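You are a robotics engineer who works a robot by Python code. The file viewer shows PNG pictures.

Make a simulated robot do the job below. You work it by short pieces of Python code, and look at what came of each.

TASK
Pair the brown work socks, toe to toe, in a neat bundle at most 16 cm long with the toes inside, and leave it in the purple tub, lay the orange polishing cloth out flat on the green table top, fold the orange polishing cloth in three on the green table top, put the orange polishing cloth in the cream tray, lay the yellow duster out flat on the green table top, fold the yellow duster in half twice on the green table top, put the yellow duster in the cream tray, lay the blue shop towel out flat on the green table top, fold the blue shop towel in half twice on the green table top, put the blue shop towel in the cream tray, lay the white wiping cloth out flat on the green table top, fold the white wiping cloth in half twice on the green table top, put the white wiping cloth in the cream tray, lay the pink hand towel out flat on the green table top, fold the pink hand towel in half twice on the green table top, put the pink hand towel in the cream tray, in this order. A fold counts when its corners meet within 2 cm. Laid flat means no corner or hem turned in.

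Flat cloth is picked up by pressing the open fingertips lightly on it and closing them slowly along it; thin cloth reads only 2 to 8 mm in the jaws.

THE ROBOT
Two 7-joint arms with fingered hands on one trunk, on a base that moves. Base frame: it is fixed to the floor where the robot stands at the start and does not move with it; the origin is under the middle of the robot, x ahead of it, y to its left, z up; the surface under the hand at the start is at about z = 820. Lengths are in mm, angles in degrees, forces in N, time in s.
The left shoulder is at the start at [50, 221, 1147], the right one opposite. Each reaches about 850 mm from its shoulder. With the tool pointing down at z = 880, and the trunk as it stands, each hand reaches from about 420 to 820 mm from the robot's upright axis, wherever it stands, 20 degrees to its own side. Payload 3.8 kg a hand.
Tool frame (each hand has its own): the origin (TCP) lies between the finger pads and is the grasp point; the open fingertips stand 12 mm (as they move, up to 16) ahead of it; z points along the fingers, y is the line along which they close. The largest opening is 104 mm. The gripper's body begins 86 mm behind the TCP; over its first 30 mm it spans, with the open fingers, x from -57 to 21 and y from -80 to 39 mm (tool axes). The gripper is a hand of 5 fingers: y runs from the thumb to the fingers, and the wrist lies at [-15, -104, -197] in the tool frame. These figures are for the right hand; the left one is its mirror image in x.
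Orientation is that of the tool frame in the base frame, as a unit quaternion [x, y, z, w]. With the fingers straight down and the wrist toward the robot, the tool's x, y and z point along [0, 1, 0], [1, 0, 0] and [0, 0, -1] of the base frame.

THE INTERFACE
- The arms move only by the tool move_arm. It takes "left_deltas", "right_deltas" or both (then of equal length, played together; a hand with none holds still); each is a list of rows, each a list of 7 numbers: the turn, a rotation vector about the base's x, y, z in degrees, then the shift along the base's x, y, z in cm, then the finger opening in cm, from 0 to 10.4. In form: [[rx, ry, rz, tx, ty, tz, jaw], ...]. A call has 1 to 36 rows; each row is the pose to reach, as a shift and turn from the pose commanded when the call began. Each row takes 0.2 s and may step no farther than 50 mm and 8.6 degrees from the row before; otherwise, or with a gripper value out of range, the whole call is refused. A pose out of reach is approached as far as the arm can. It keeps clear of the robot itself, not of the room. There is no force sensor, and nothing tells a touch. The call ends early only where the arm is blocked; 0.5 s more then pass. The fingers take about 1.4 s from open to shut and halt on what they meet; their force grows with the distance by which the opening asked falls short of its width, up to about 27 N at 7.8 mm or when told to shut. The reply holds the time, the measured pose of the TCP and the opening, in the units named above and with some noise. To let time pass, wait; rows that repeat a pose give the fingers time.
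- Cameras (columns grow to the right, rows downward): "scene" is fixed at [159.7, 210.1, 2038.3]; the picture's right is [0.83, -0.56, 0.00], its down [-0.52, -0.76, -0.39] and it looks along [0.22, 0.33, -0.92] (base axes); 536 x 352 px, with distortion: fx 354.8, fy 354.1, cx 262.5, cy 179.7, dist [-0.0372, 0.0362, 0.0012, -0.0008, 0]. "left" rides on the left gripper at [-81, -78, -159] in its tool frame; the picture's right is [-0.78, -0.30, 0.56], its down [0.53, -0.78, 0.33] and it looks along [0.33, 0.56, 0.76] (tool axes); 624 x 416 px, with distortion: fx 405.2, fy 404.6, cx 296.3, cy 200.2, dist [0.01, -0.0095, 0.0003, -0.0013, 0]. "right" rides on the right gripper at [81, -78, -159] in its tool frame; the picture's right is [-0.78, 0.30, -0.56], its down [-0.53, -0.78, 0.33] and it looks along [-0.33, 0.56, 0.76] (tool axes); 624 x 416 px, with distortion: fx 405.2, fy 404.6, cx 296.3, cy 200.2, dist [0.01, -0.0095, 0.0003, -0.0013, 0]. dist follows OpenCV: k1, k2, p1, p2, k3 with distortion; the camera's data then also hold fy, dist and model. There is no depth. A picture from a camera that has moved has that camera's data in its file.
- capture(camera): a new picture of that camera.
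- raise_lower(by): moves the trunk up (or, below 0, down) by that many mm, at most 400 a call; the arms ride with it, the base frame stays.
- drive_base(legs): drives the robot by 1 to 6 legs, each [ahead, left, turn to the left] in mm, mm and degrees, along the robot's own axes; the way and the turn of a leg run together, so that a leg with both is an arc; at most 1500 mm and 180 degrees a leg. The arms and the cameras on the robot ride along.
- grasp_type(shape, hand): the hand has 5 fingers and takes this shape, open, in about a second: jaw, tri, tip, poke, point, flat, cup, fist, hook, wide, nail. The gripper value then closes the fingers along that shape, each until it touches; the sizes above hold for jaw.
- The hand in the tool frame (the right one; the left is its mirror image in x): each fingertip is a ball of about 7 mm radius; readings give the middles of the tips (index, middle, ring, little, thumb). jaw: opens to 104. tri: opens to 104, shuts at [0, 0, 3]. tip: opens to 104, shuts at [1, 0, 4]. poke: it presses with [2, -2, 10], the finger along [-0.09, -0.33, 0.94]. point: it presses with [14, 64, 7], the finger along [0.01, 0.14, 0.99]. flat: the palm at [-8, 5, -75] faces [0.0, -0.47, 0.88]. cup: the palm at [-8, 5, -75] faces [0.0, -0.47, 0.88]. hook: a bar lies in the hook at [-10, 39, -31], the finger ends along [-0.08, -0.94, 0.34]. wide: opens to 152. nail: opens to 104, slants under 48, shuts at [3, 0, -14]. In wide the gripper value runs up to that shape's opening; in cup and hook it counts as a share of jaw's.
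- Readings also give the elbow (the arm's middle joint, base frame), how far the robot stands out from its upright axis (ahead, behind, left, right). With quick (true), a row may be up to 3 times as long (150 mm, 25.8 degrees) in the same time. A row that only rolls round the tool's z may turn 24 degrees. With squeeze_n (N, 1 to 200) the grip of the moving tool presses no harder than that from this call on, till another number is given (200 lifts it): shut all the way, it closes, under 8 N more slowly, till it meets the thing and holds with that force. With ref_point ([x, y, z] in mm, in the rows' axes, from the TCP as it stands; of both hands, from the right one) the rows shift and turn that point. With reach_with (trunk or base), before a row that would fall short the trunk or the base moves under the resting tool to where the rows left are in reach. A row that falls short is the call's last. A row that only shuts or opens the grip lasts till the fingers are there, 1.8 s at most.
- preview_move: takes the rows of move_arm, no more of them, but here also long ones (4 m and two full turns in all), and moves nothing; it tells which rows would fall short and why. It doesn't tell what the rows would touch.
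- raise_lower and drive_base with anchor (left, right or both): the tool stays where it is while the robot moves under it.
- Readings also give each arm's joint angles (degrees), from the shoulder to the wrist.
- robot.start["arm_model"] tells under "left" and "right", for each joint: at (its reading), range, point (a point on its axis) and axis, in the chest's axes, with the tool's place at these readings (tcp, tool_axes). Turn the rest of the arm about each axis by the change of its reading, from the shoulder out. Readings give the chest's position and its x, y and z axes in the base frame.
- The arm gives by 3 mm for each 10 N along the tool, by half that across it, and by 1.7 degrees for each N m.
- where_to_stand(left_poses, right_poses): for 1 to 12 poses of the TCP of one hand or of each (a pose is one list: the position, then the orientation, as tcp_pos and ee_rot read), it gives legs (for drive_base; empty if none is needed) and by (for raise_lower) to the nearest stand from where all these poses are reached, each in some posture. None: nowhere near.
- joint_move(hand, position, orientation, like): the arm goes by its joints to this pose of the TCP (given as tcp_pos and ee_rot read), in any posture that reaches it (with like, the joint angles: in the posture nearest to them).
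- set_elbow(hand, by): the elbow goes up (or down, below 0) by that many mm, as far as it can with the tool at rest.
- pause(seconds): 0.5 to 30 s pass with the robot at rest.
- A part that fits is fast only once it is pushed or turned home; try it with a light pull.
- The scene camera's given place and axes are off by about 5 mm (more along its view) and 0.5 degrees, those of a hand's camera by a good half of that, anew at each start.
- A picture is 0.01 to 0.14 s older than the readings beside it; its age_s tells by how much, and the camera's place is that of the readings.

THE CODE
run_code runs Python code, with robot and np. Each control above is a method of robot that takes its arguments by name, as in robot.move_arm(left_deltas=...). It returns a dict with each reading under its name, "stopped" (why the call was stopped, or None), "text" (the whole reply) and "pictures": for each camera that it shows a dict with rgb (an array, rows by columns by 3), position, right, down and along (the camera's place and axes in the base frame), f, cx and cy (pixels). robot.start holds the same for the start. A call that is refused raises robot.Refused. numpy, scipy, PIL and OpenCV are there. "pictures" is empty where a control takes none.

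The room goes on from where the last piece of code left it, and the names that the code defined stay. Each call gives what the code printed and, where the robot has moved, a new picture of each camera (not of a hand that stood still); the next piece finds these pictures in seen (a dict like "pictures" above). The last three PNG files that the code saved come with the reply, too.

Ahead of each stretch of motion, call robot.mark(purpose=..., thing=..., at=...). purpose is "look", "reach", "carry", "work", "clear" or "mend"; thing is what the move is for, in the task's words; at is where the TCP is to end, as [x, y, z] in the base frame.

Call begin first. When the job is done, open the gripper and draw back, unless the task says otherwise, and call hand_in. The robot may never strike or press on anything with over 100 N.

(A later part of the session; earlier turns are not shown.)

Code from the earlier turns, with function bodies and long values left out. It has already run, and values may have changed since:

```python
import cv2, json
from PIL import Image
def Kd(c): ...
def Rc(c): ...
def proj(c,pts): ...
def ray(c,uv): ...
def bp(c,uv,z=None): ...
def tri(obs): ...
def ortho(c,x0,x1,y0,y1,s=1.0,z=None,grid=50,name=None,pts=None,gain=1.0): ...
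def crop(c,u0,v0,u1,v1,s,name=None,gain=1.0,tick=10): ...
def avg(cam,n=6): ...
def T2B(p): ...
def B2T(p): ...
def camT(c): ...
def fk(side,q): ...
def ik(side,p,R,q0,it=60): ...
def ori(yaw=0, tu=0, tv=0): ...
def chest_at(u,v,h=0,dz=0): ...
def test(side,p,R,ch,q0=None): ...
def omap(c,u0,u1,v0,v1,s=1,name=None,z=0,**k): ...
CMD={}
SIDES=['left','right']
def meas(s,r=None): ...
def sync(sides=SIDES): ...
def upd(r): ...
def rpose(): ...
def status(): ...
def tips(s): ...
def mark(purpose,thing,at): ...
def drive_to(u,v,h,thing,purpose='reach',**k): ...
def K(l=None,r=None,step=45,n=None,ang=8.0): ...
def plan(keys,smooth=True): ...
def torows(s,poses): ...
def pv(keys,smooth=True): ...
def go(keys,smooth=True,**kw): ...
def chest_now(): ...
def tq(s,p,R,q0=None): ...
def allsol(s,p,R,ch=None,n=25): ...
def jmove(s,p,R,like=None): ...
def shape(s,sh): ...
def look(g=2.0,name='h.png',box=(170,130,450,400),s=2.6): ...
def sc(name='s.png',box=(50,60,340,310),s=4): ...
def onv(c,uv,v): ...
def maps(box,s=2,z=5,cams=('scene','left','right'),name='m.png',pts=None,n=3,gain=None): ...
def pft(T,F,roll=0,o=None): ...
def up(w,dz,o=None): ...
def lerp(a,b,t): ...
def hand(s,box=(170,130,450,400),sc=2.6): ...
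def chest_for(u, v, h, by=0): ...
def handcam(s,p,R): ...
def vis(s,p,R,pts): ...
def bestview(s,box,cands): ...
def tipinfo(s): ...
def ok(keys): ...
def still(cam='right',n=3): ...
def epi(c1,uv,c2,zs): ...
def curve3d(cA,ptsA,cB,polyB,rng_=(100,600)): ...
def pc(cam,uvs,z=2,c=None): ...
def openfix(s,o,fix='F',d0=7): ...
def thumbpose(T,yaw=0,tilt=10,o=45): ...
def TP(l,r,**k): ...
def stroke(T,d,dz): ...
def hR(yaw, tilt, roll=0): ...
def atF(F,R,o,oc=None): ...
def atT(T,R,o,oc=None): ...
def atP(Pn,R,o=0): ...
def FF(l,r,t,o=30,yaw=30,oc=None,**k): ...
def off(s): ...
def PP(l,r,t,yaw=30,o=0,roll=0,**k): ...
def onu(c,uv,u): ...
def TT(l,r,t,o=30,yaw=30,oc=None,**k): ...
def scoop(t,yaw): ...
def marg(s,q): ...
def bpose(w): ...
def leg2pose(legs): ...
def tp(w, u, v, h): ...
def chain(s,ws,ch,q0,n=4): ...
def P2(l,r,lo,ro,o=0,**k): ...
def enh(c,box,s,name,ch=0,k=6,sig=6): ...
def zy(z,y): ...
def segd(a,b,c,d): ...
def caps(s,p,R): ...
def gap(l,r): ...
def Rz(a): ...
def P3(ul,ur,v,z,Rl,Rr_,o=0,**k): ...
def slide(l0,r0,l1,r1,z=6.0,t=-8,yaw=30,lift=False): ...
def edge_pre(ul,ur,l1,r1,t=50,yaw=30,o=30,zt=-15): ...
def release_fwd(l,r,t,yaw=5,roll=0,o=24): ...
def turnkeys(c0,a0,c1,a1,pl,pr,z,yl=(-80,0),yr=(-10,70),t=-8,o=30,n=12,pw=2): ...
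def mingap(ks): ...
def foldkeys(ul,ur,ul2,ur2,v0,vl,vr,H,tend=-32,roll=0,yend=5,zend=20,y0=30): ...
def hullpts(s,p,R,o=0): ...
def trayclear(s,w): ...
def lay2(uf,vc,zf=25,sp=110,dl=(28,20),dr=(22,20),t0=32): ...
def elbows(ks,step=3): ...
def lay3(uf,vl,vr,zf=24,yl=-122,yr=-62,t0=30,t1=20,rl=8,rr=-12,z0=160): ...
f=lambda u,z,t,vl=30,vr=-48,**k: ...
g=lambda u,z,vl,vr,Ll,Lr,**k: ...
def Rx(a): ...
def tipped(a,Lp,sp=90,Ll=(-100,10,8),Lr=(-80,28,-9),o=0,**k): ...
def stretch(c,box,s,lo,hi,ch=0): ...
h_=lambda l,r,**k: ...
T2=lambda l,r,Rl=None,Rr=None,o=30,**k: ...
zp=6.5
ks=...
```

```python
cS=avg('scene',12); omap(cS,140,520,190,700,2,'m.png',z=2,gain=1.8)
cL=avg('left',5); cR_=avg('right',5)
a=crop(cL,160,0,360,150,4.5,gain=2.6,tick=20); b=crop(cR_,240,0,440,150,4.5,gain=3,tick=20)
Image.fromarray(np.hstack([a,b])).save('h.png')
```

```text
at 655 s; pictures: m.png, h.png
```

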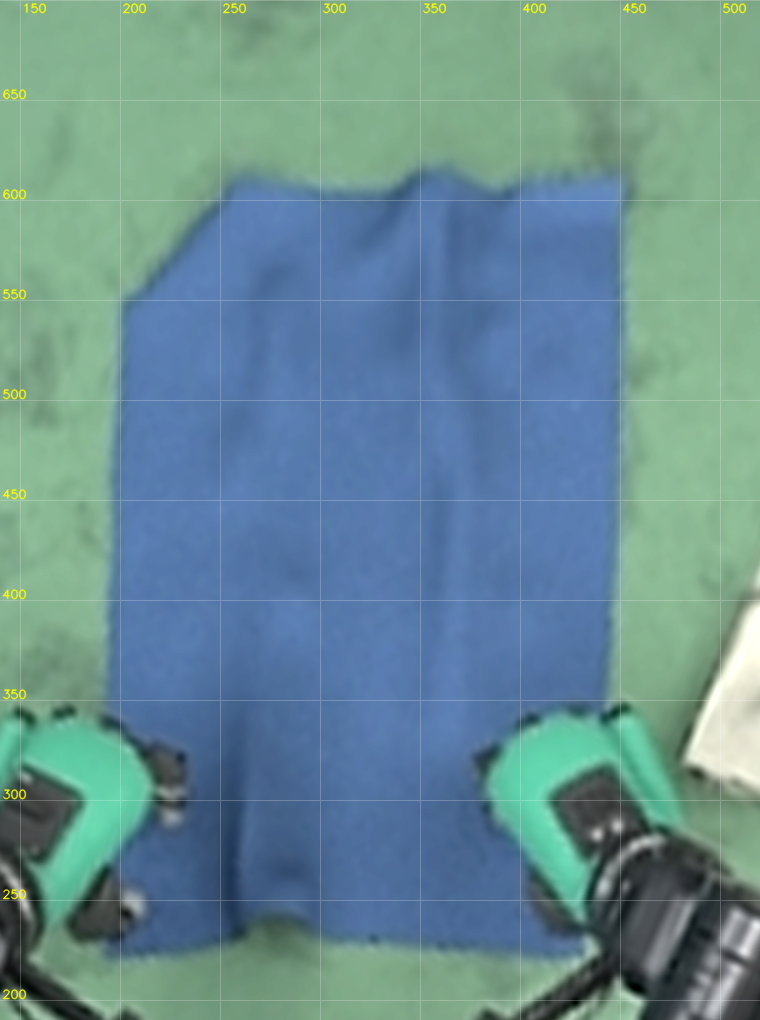

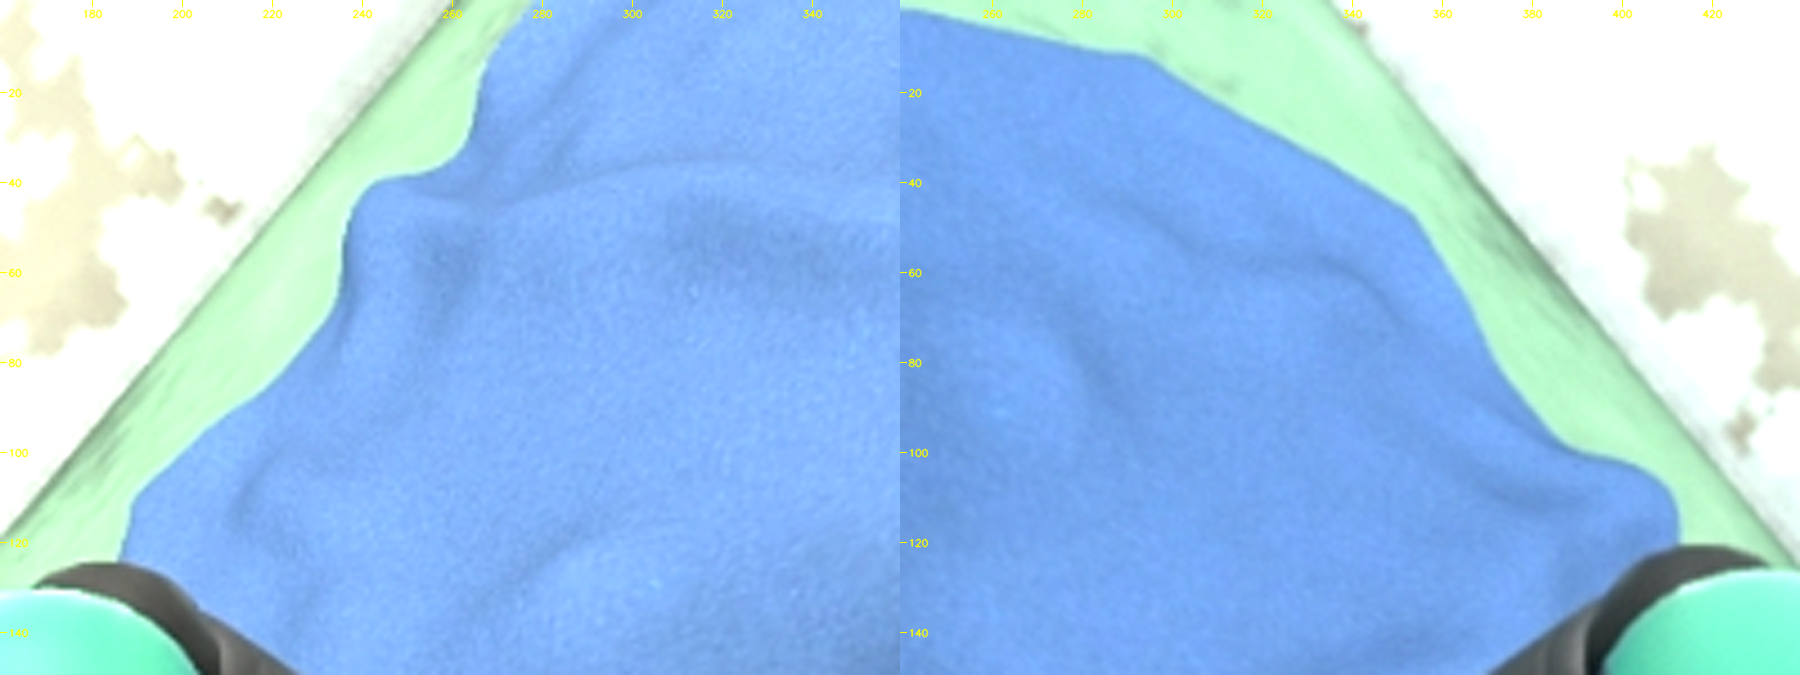

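```python
c0={s:list(CMD[s]) for s in SIDES}
mark('work','blue shop towel',(410,240,8))
r=upd(robot.raise_lower(by=180,anchor='both')); print(r['stopped']); tipinfo('left'); tipinfo('right'); status()
```

```text
None
left open 33.0 err [ 0.5 -0.4  4.5] tool [[0.6, 22.2, 3.7], [1.4, -23.0, 3.0]] F,T [[224.9, 277.7, 22.4], [203.9, 239.4, 10.7]]
right open 30.7 err [ 0.1 -0.1  3.4] tool [[0.3, 22.0, 3.8], [-0.8, -23.0, 3.4]] F,T [[389.9, 277.3, 21.2], [411.2, 239.5, 9.2]]
t 658.3 robot uvh [ 306.9 -303.7   -0.1] chest [ 304. -317.  416.] pitch 3.4 out [601.0, 389.0, 474.0, 475.0]
left [215.  257.6  19.9] err [ 0.5 -0.4  4.5] 0.3 open 33.0 tip q [ 48.  43. -70.  93.  26. -32.  40.] elb [ -95. -101.  256.]
right [400.5 257.8  18.8] err [ 0.1 -0.1  3.4] 0.2 open 30.7 tip q [ 56.  44. -80.  93.  25. -30.  47.] elb [710. -91. 279.]
at 658 s; pictures: scene
```

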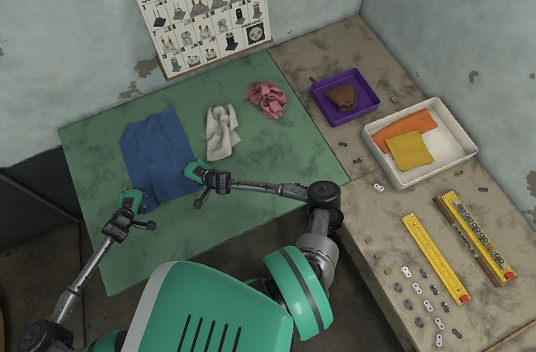

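```python
sync(); zp=7.3
Ra,Rb=hR(-28,16),hR(28,16)
ks=[T2((204,239,zp),(411,239,zp-.5),Ra,Rb,n=1),T2((199,185,zp),(418,185,zp-.5),hR(-29,14),hR(29,14),step=22),T2((198,32,zp),(420,32,zp-.5),hR(-30,10),hR(30,10),step=28),T2((198,32,zp),(420,32,zp-.5),hR(-30,10),hR(30,10),n=1)]
print(mingap(ks),elbows(ks)); assert ok(ks)
mark('work','blue shop towel',(420,32,zp)); go(ks); tipinfo('left'); tipinfo('right')
cs=maps((140,480,-20,430),s=1.8,z=2,n=4,gain={'left':2.2,'right':2.4,'scene':1.8},pts=[tips('left')[4,:2],tips('right')[4,:2]])
```

```text
((108, 'cam', 'cam'), 0) {'left': [246, 243, 245, 250, 249], 'right': [262, 256, 257, 263, 260]}
left open 32.4 err [-0.   4.5  2.9] tool [[0.6, 22.2, 3.7], [-0.4, -22.0, 2.6]] F,T [[219.3, 74.6, 17.3], [198.3, 36.3, 10.4]]
right open 31.6 err [-1.4  2.9  3.9] tool [[0.3, 22.0, 3.8], [-0.7, -22.1, 2.8]] F,T [[396.5, 72.4, 17.5], [419.4, 35.2, 10.8]]
at 661 s; pictures: scene, right, left, m.png
```

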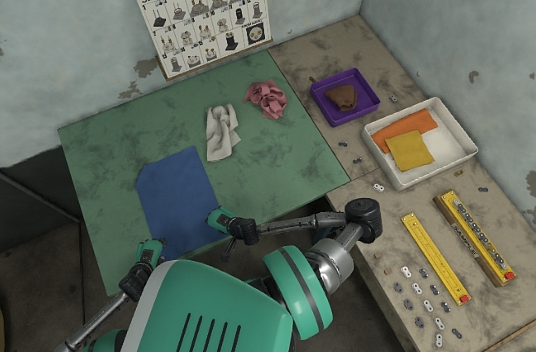

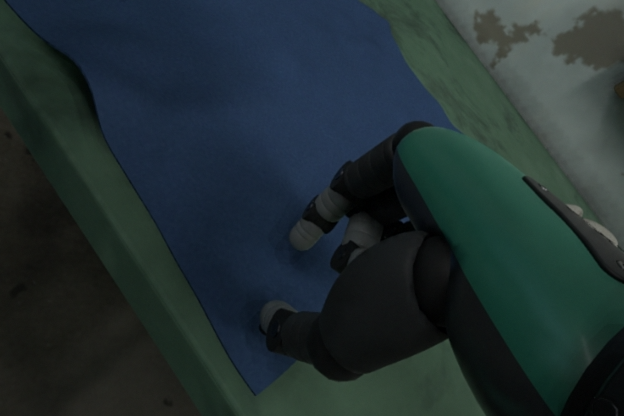

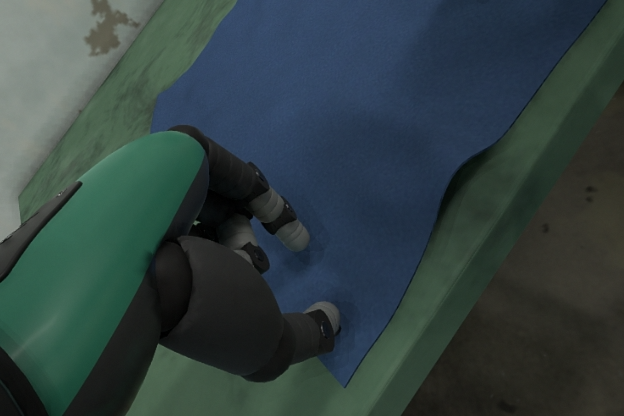

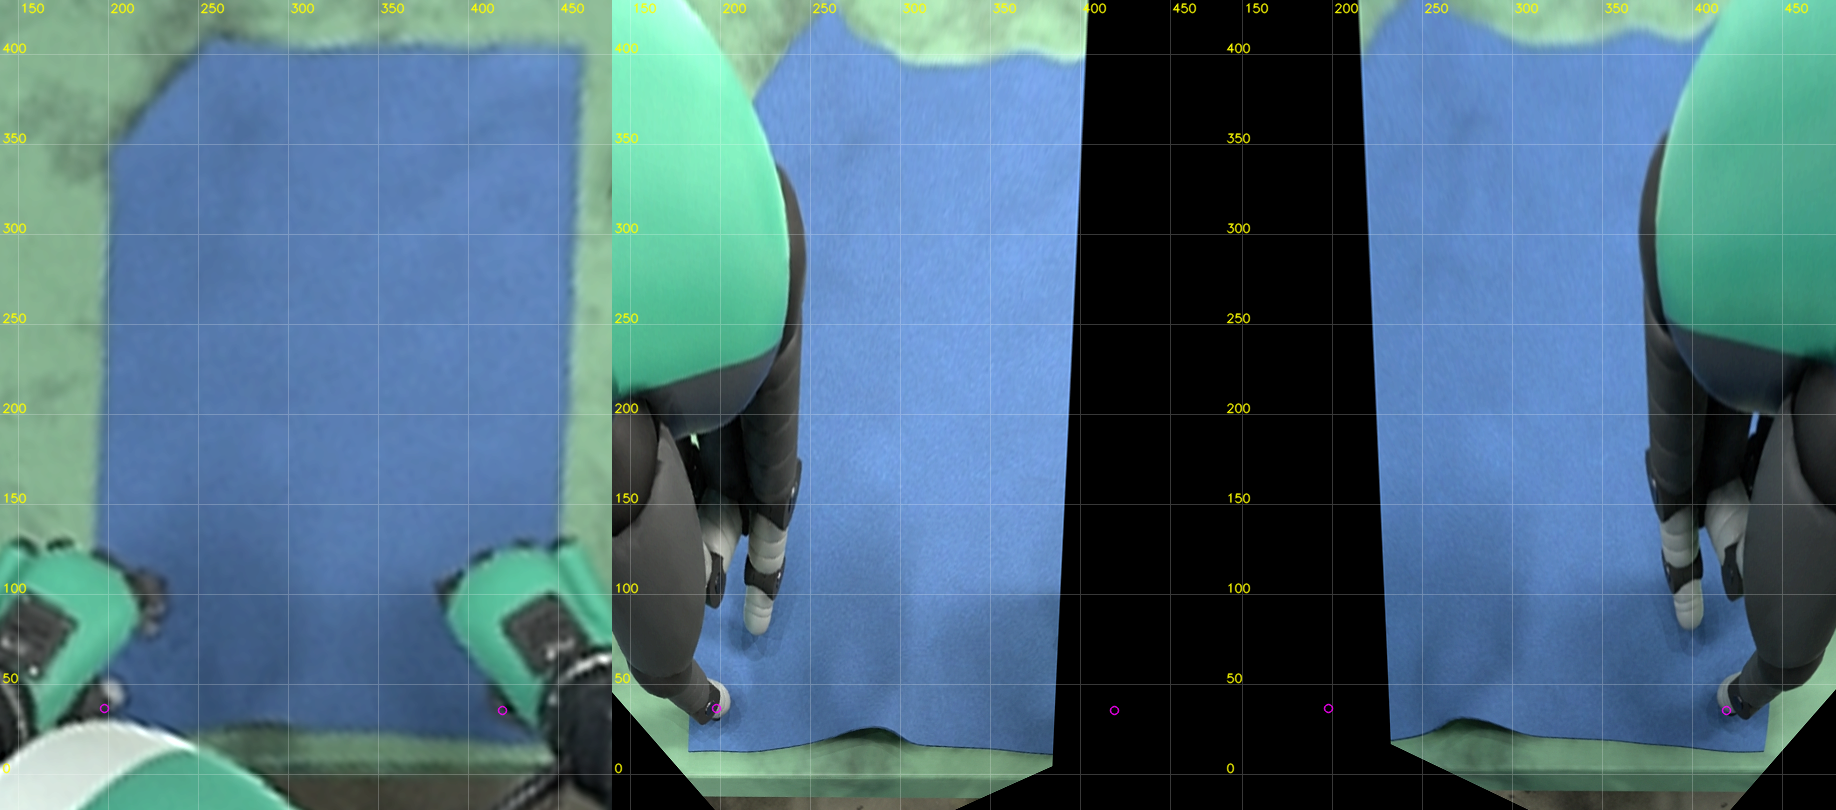

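```python
Ra,Rb=hR(-30,10),hR(30,10)
ul,ur=198,424
ks=[T2((198,5,zp),(421,5,zp-.5),Ra,Rb,step=12),T2((198,5,zp),(421,5,zp-.5),Ra,Rb,n=1),
    TT((197,4,25),(422,4,25),18,n=2),TT((ul-10,-26,20),(ur+10,-26,20),38,n=3),TT((ul-13,-33,-15),(ur+13,-33,-15),50,n=3),TT((ul-5,-14,-15),(ur+5,-14,-15),50,n=3)]
print(mingap(ks),elbows(ks)); assert ok(ks)
mark('work','blue shop towel',(421,5,7)); go(ks[:2]); mark('reach','blue shop towel',(ur,-4,4)); go(ks[2:]); look(g=2.2); tipinfo('left'); tipinfo('right')
cs=maps((150,480,-50,60),s=3,z=1,n=2,cams=('left','right'),gain={'left':2.2,'right':2.4},pts=[(ul,-4),(ur,-4)])
```

```text
((117, 'cam', 'cam'), 0) {'left': [264, 262, 281, 285, 265, 260], 'right': [282, 278, 296, 298, 274, 269]}
left open 33.3 err [-1.   2.1 -4.9] tool [[0.6, 22.2, 3.7], [0.3, -23.9, 3.6]] F,T [[206.1, 13.5, 13.4], [191.3, -12.3, -21.8]]
right open 31.3 err [-0.3  1.3 -3.6] tool [[0.3, 22.0, 3.8], [0.1, -23.2, 3.2]] F,T [[413.9, 12.2, 14.5], [429.0, -13.2, -19.7]]
at 665 s; pictures: scene, right, left, h.png, m.png
```

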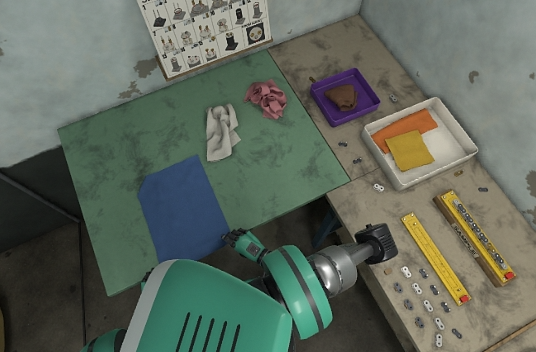

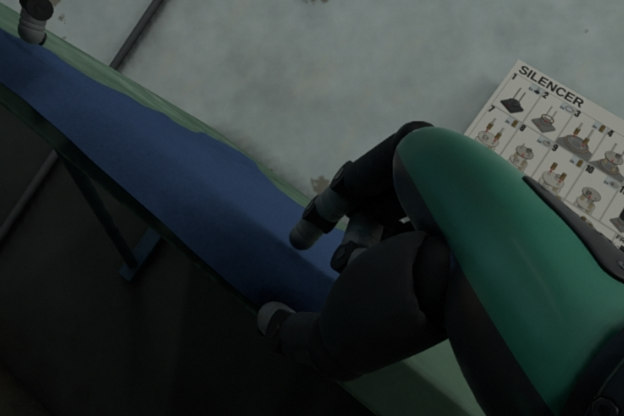

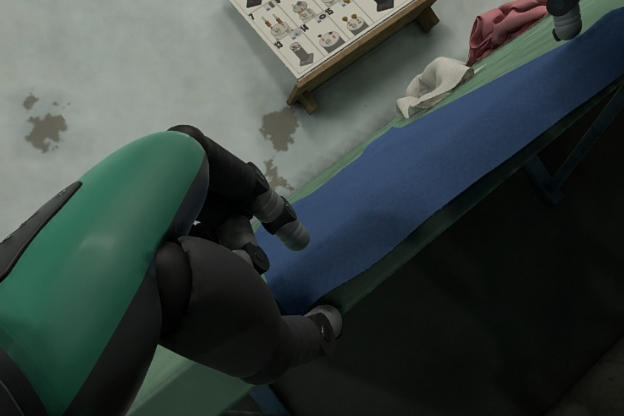

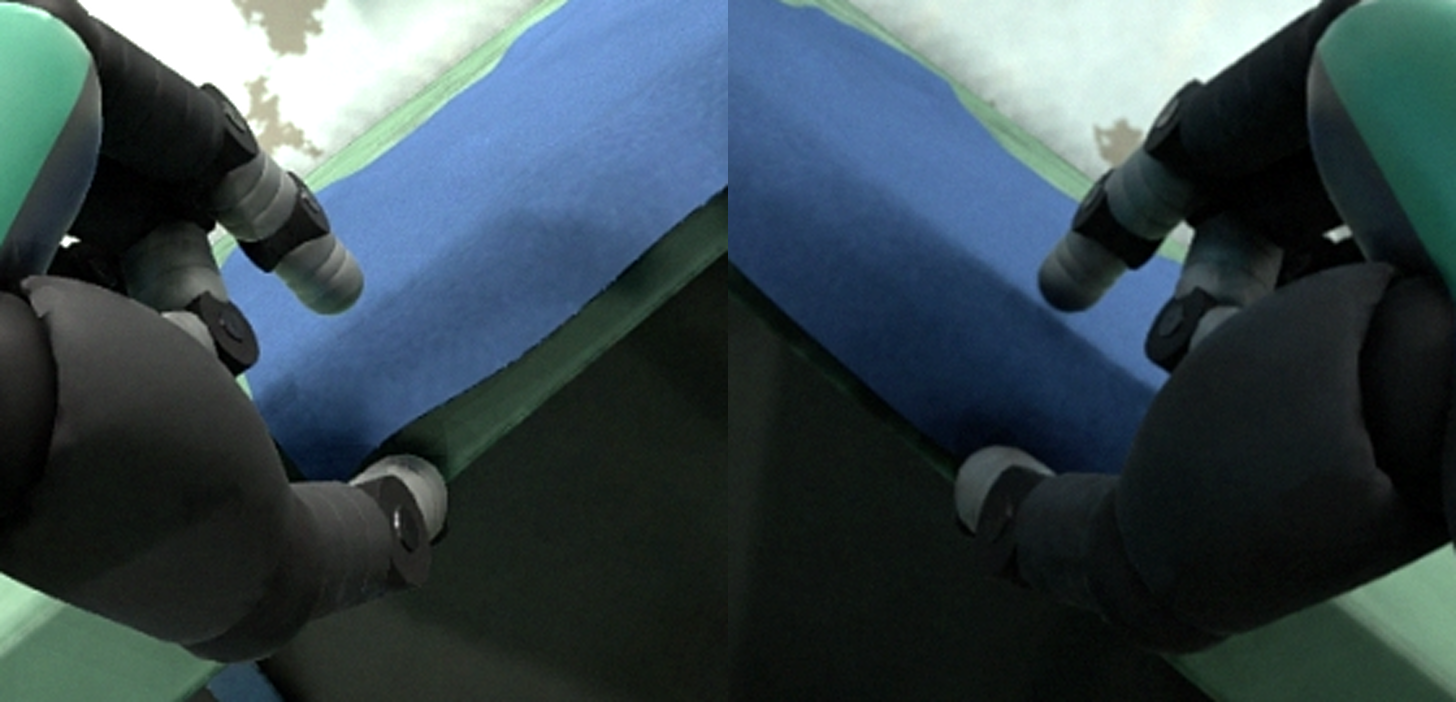

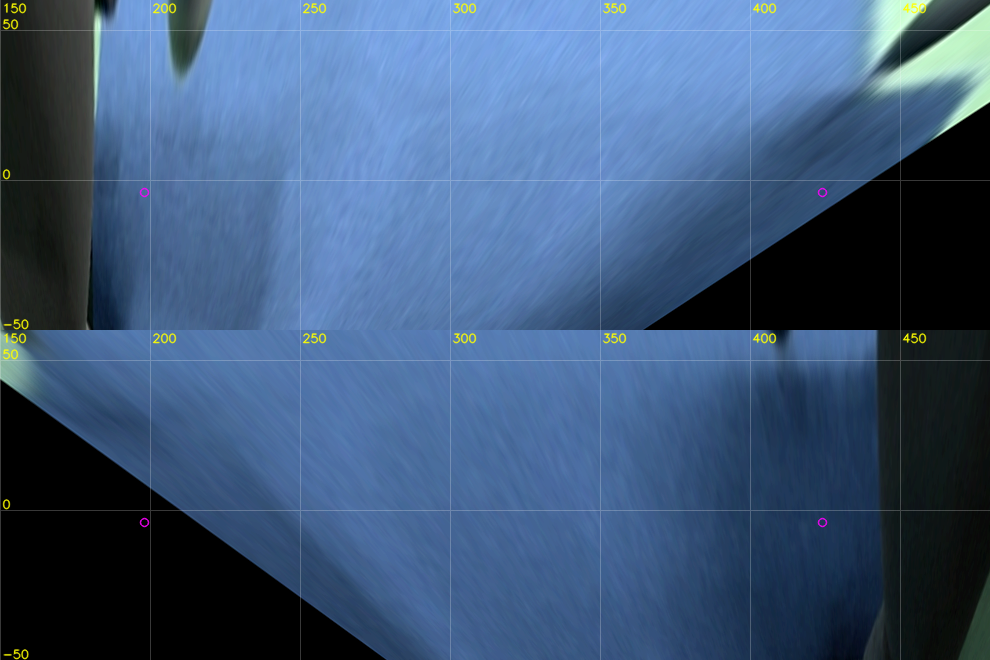

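```python
sync()
def overlay(c,lines,box,s,gain=2.5):
    im=crop(c,*box,s,gain=gain,tick=0); ct=camT(c)
    for pts,col in lines:
        uv=(proj(ct,pts)-box[:2]+.5)*s
        for p in uv:
            if abs(p).max()<5000: cv2.circle(im,(int(p[0]),int(p[1])),2,col,-1)
    return im
ln=lambda v,z:np.c_[np.arange(170,455,8.),np.full(36,v),np.full(36,z)]
LL=[(ln(0,0),(255,255,255)),(ln(-16,0),(255,255,0)),(ln(-13,-9),(255,0,0)),(ln(-5,-18),(255,0,255))]
cL=avg('left',6); cR_=avg('right',6)
Image.fromarray(np.hstack([overlay(cL,LL,(240,170,480,370),3.8,2.6),overlay(cR_,LL,(130,170,370,370),3.8,3.2)])).save('h.png')
cS=avg('scene',6); omap(cS,140,480,-60,430,1.8,'m.png',z=2,gain=1.8); print(camT(cL)['position'],camT(cR_)['position'])
```

```text
[ 181.49802676 -191.80841036   39.5       ] [ 440.65475048 -192.01468923   42.        ]
at 665 s; pictures: h.png, m.png
```

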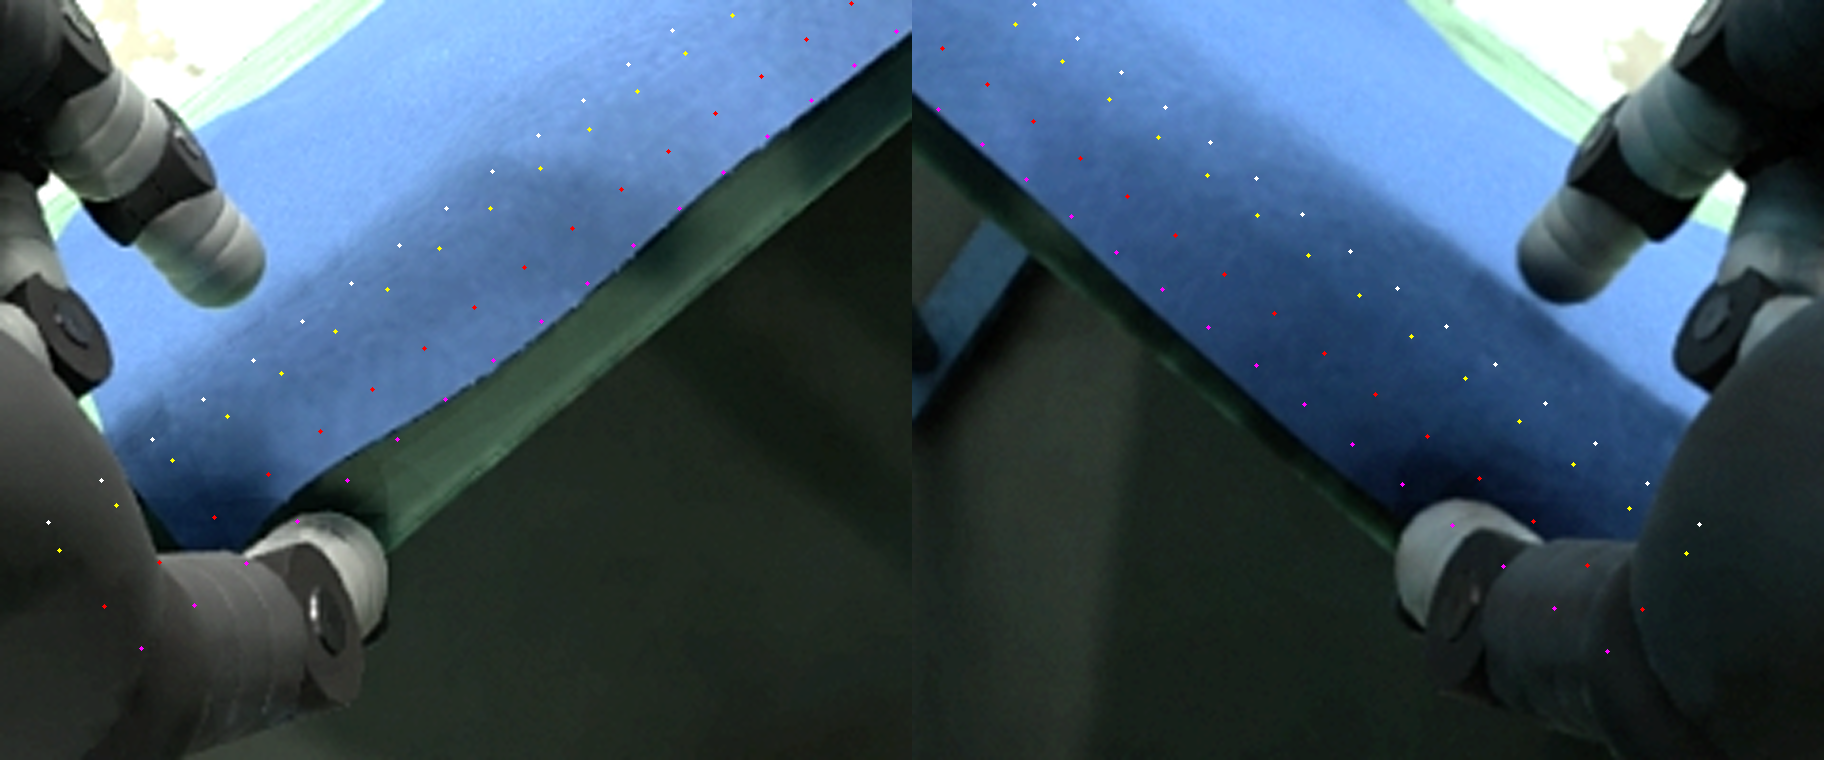

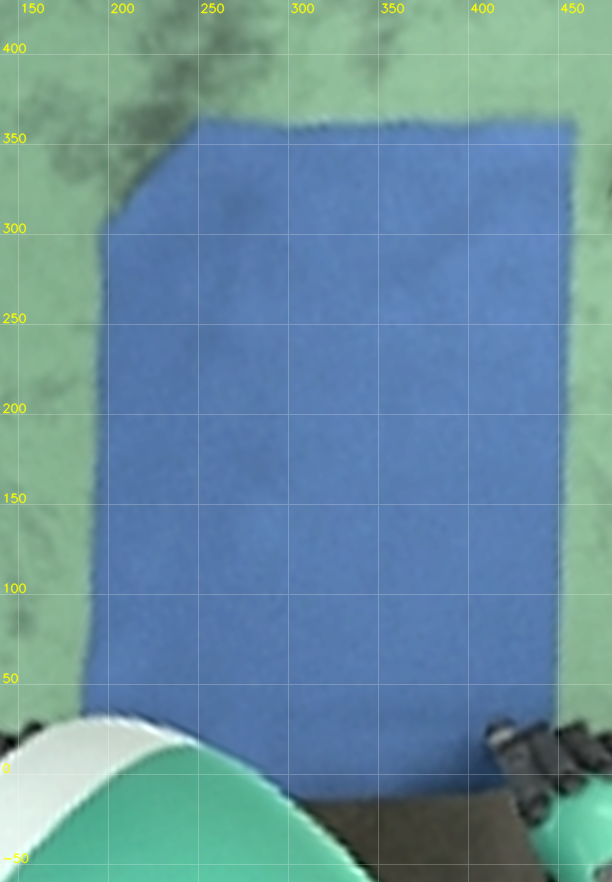

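```python
ul,ur=200,428
ks=[TT((ul-12,-27,-26),(ur+12,-27,-26),50,o=44,n=2),TT((ul-10,-22,-38),(ur+10,-22,-38),50,o=56,n=2),TT((ul-4,-10,-36),(ur+4,-10,-36),50,o=56,n=2),TT((ul-5,-13,-16),(ur+5,-13,-16),50,o=40,n=3)]
print(mingap(ks),elbows(ks)); assert ok(ks)
mark('reach','blue shop towel',(ur,-14,2)); go(ks); look(g=2.6); tipinfo('left'); tipinfo('right')
```

```text
((189, 'thumb', 'thumb'), 5) {'left': [259, 253, 251, 260], 'right': [272, 265, 262, 272]}
left open 37.8 err [-0.1 -0.1 -0.5] tool [[0.2, 25.8, 3.7], [-0.6, -27.1, 3.2]] F,T [[211.9, 16.9, 23.4], [195.6, -13.4, -16.8]]
right open 40.3 err [ 2.7 -0.1 -0.4] tool [[0.0, 26.9, 3.5], [-0.8, -28.7, 2.8]] F,T [[418.2, 17.3, 24.4], [436.9, -13.8, -17.7]]
at 667 s; pictures: scene, right, left, h.png
```

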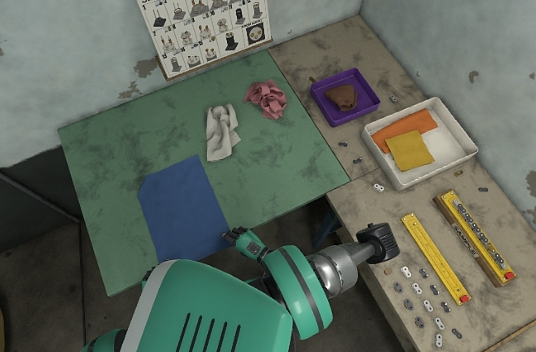

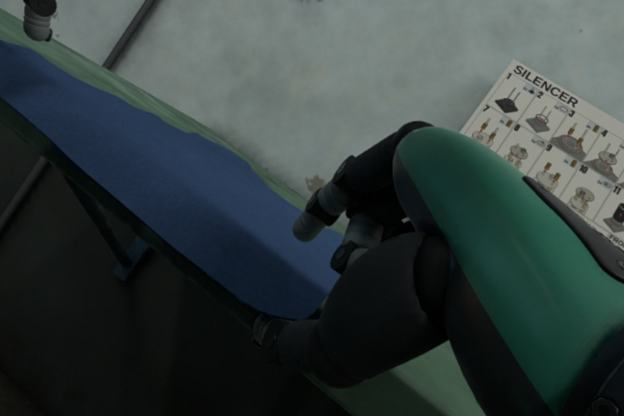

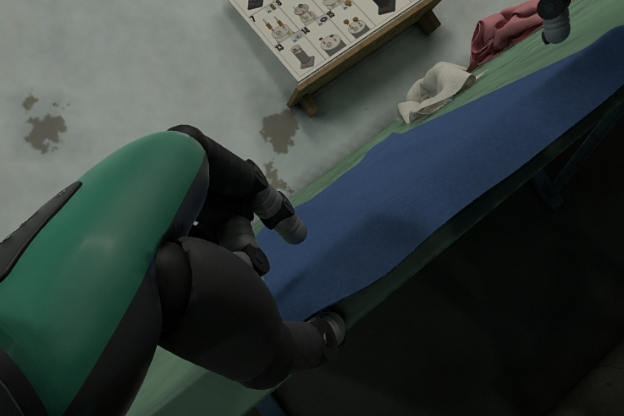

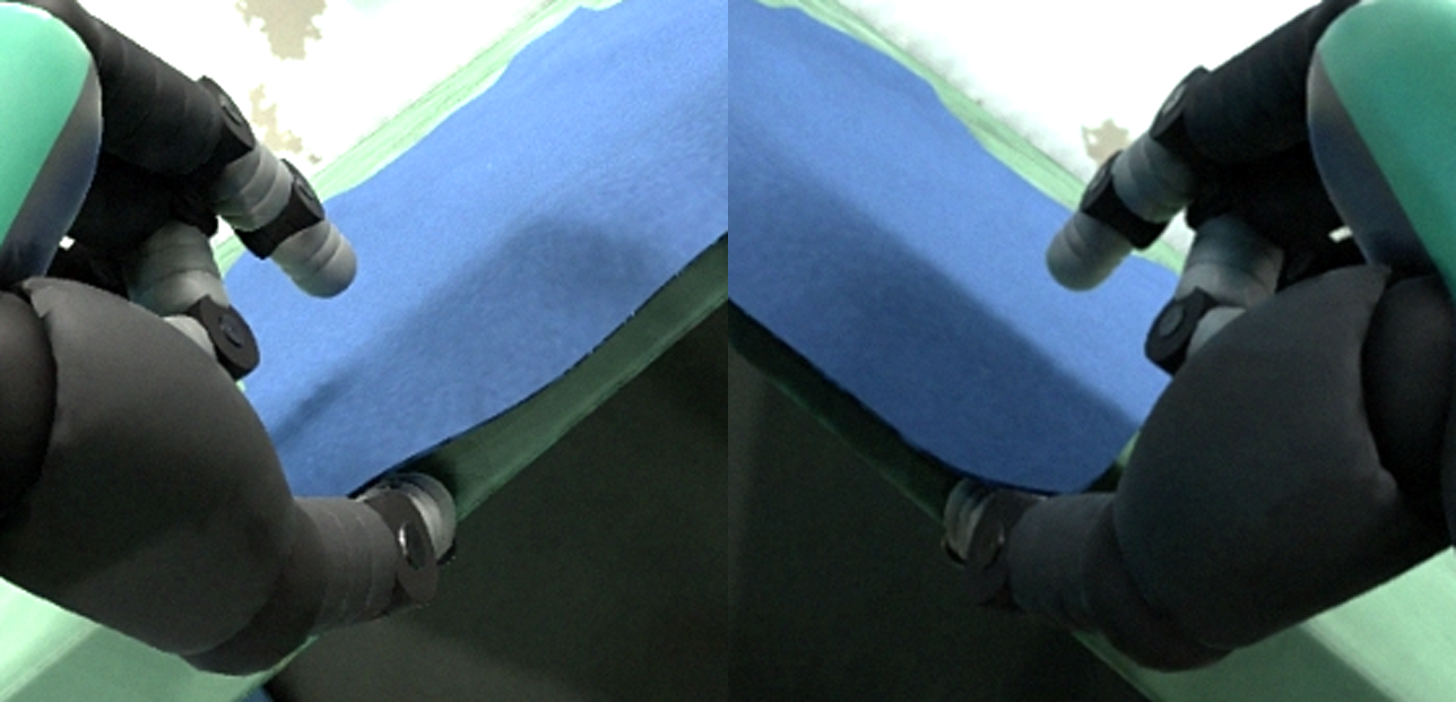

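```python
cL=avg('left',8); cR_=avg('right',10)
Image.fromarray(np.hstack([crop(cL,260,260,370,360,8,gain=3.2,tick=10),crop(cR_,230,260,340,360,8,gain=4.5,tick=10)])).save('h.png')
cS=avg('scene',10); omap(cS,380,500,-70,50,6,'m.png',z=0,gain=1.8)
for v in (-10,-20,-30): print(v,onv(cR_,[(325,303),(305,318),(280,316),(255,307)],v).round().tolist())
```

```text
-10 [[447.0, -10.0, 8.0], [444.0, -10.0, -3.0], [435.0, -10.0, -10.0], [424.0, -10.0, -14.0]]
-20 [[447.0, -20.0, 10.0], [444.0, -20.0, -0.0], [435.0, -20.0, -6.0], [425.0, -20.0, -10.0]]
-30 [[447.0, -30.0, 12.0], [444.0, -30.0, 3.0], [436.0, -30.0, -3.0], [426.0, -30.0, -7.0]]
at 667 s; pictures: h.png, m.png
```

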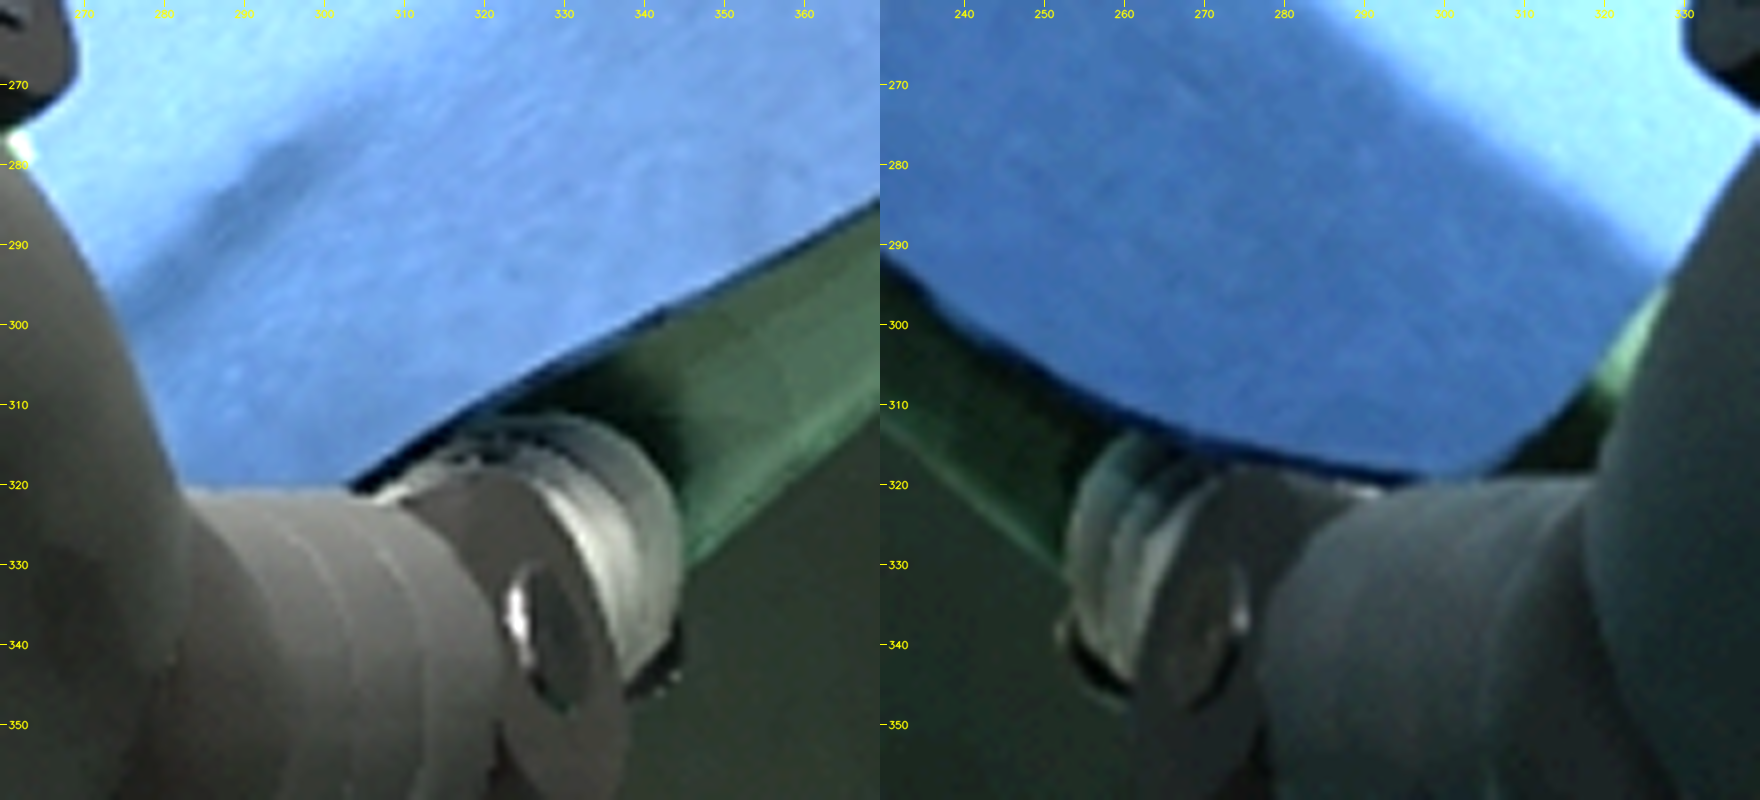

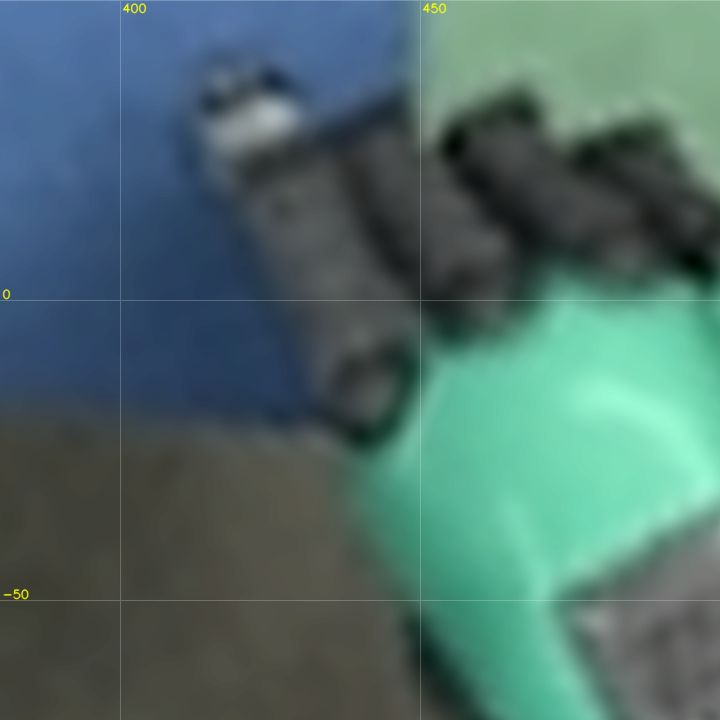

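```python
ul,ur=200,426
go([PP((ul,-10,3),(ur,-10,3),50,o=32,n=1),PP((ul,-10,3),(ur,-10,3),50,o=0,n=1)],squeeze_n=8); tipinfo('left'); tipinfo('right')
ks=[PP((ul+1,-4,40),(ur-1,-4,40),48,yaw=28,step=16),PP((ul,120,215),(ur-4,120,215),40,yaw=22,step=40),PP((ul-3,290,395),(ur-7,290,395),32,yaw=16,step=42),PP((ul-4,392,420),(ur-8,392,420),32,yaw=16,step=24)]
print(mingap(ks),elbows(ks)); assert ok(ks)
mark('work','blue shop towel',(ur-8,392,420)); go(ks); robot.pause(seconds=0.5); look(g=2,box=(0,0,624,416),s=1.4); sc('s.png',(90,60,300,270),4); tipinfo('left'); tipinfo('right')
```

```text
left open 0.0 err [-0.6 -0.3 -1.4] tool [[-2.2, 3.7, 4.0], [-0.1, -8.4, 3.9]] F,T [[202.7, -8.9, 4.1], [197.0, -14.7, -5.1]]
right open 0.3 err [ 1.3 -0.4 -1.9] tool [[0.7, 5.9, 4.3], [0.7, -7.7, 4.2]] F,T [[424.5, -6.9, 5.0], [428.9, -14.5, -5.3]]
((99, 'cam', 'cam'), 14) {'left': [265, 288, 312, 307, 327, 362, 381, 388], 'right': [278, 303, 331, 322, 332, 364, 382, 388]}
['left hand would fall short: row 7, 8, 9, 10, 11, 12, 13, 14, 15 (row 7: joint 4 at its end (1 is at the shoulder); short by 20.0 mm and 1.0 degrees; another posture of th', 'right hand would fall short: row 7, 8, 9, 10, 11, 12, 13, 14, 15 (row 7: joint 4 at its end (1 is at the shoulder); short by 17.0 mm and 1.0 degrees; another posture of t']
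Traceback (most recent call last):
  File "code249", line 4, in <module>
    print(mingap(ks),elbows(ks)); assert ok(ks)
                                         ~~^^^^
AssertionError
at 671 s; pictures: scene, right, left
```

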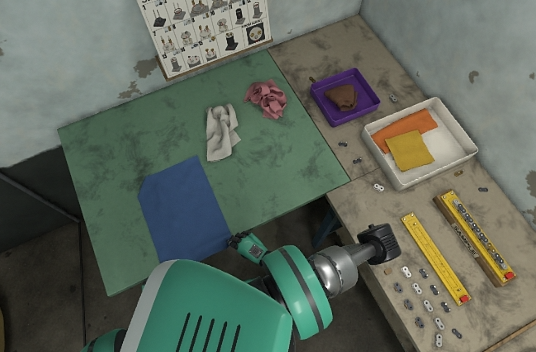

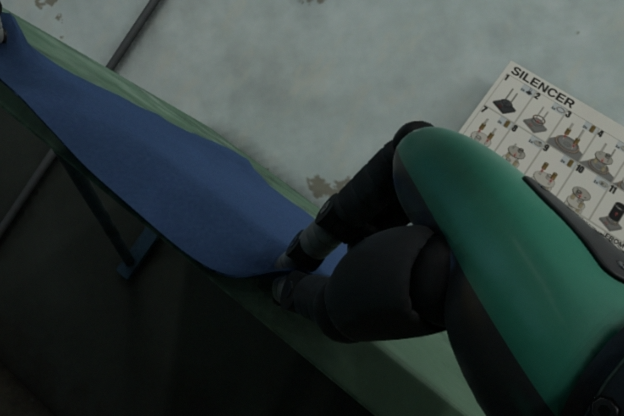

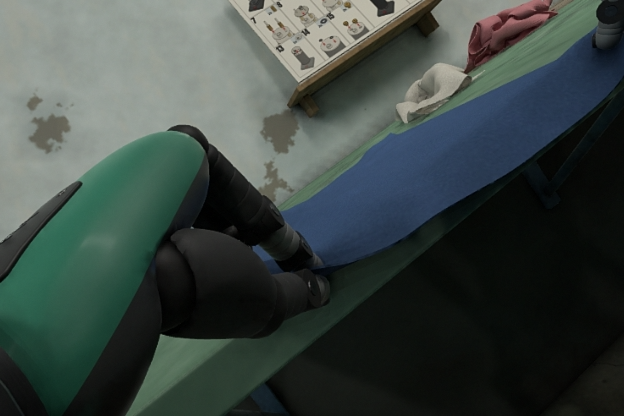

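```python
ks=[PP((ul+1,2,38),(ur-1,2,38),47,yaw=28,step=16),PP((ul,175,170),(ur-4,175,170),32,yaw=22,step=40),PP((ul-3,320,335),(ur-7,320,335),28,yaw=16,step=42),PP((ul-4,392,420),(ur-8,392,420),28,yaw=16,step=24)]
print(mingap(ks),elbows(ks)); assert ok(ks)
mark('work','blue shop towel',(ur-8,392,420)); go(ks); robot.pause(seconds=0.5); look(g=2,box=(0,0,624,416),s=1.4); sc('s.png',(90,60,300,270),4); tipinfo('left'); tipinfo('right')
```

```text
((95, 'cam', 'cam'), 14) {'left': [266, 285, 283, 287, 312, 351, 386, 399], 'right': [279, 300, 299, 297, 318, 354, 388, 400]}
left open 0.0 err [ 1.6 -0.9 -0.8] tool [[-2.2, 3.7, 4.0], [0.5, -6.3, 4.8]] F,T [[200.7, 393.9, 420.4], [195.8, 386.6, 415.0]]
right open 0.3 err [ 0.4 -0.4 -0.9] tool [[2.2, 2.9, 4.1], [-2.2, -6.8, 2.8]] F,T [[415.5, 393.8, 419.9], [422.2, 386.2, 416.4]]
at 682 s; pictures: scene, right, left, h.png, s.png
```

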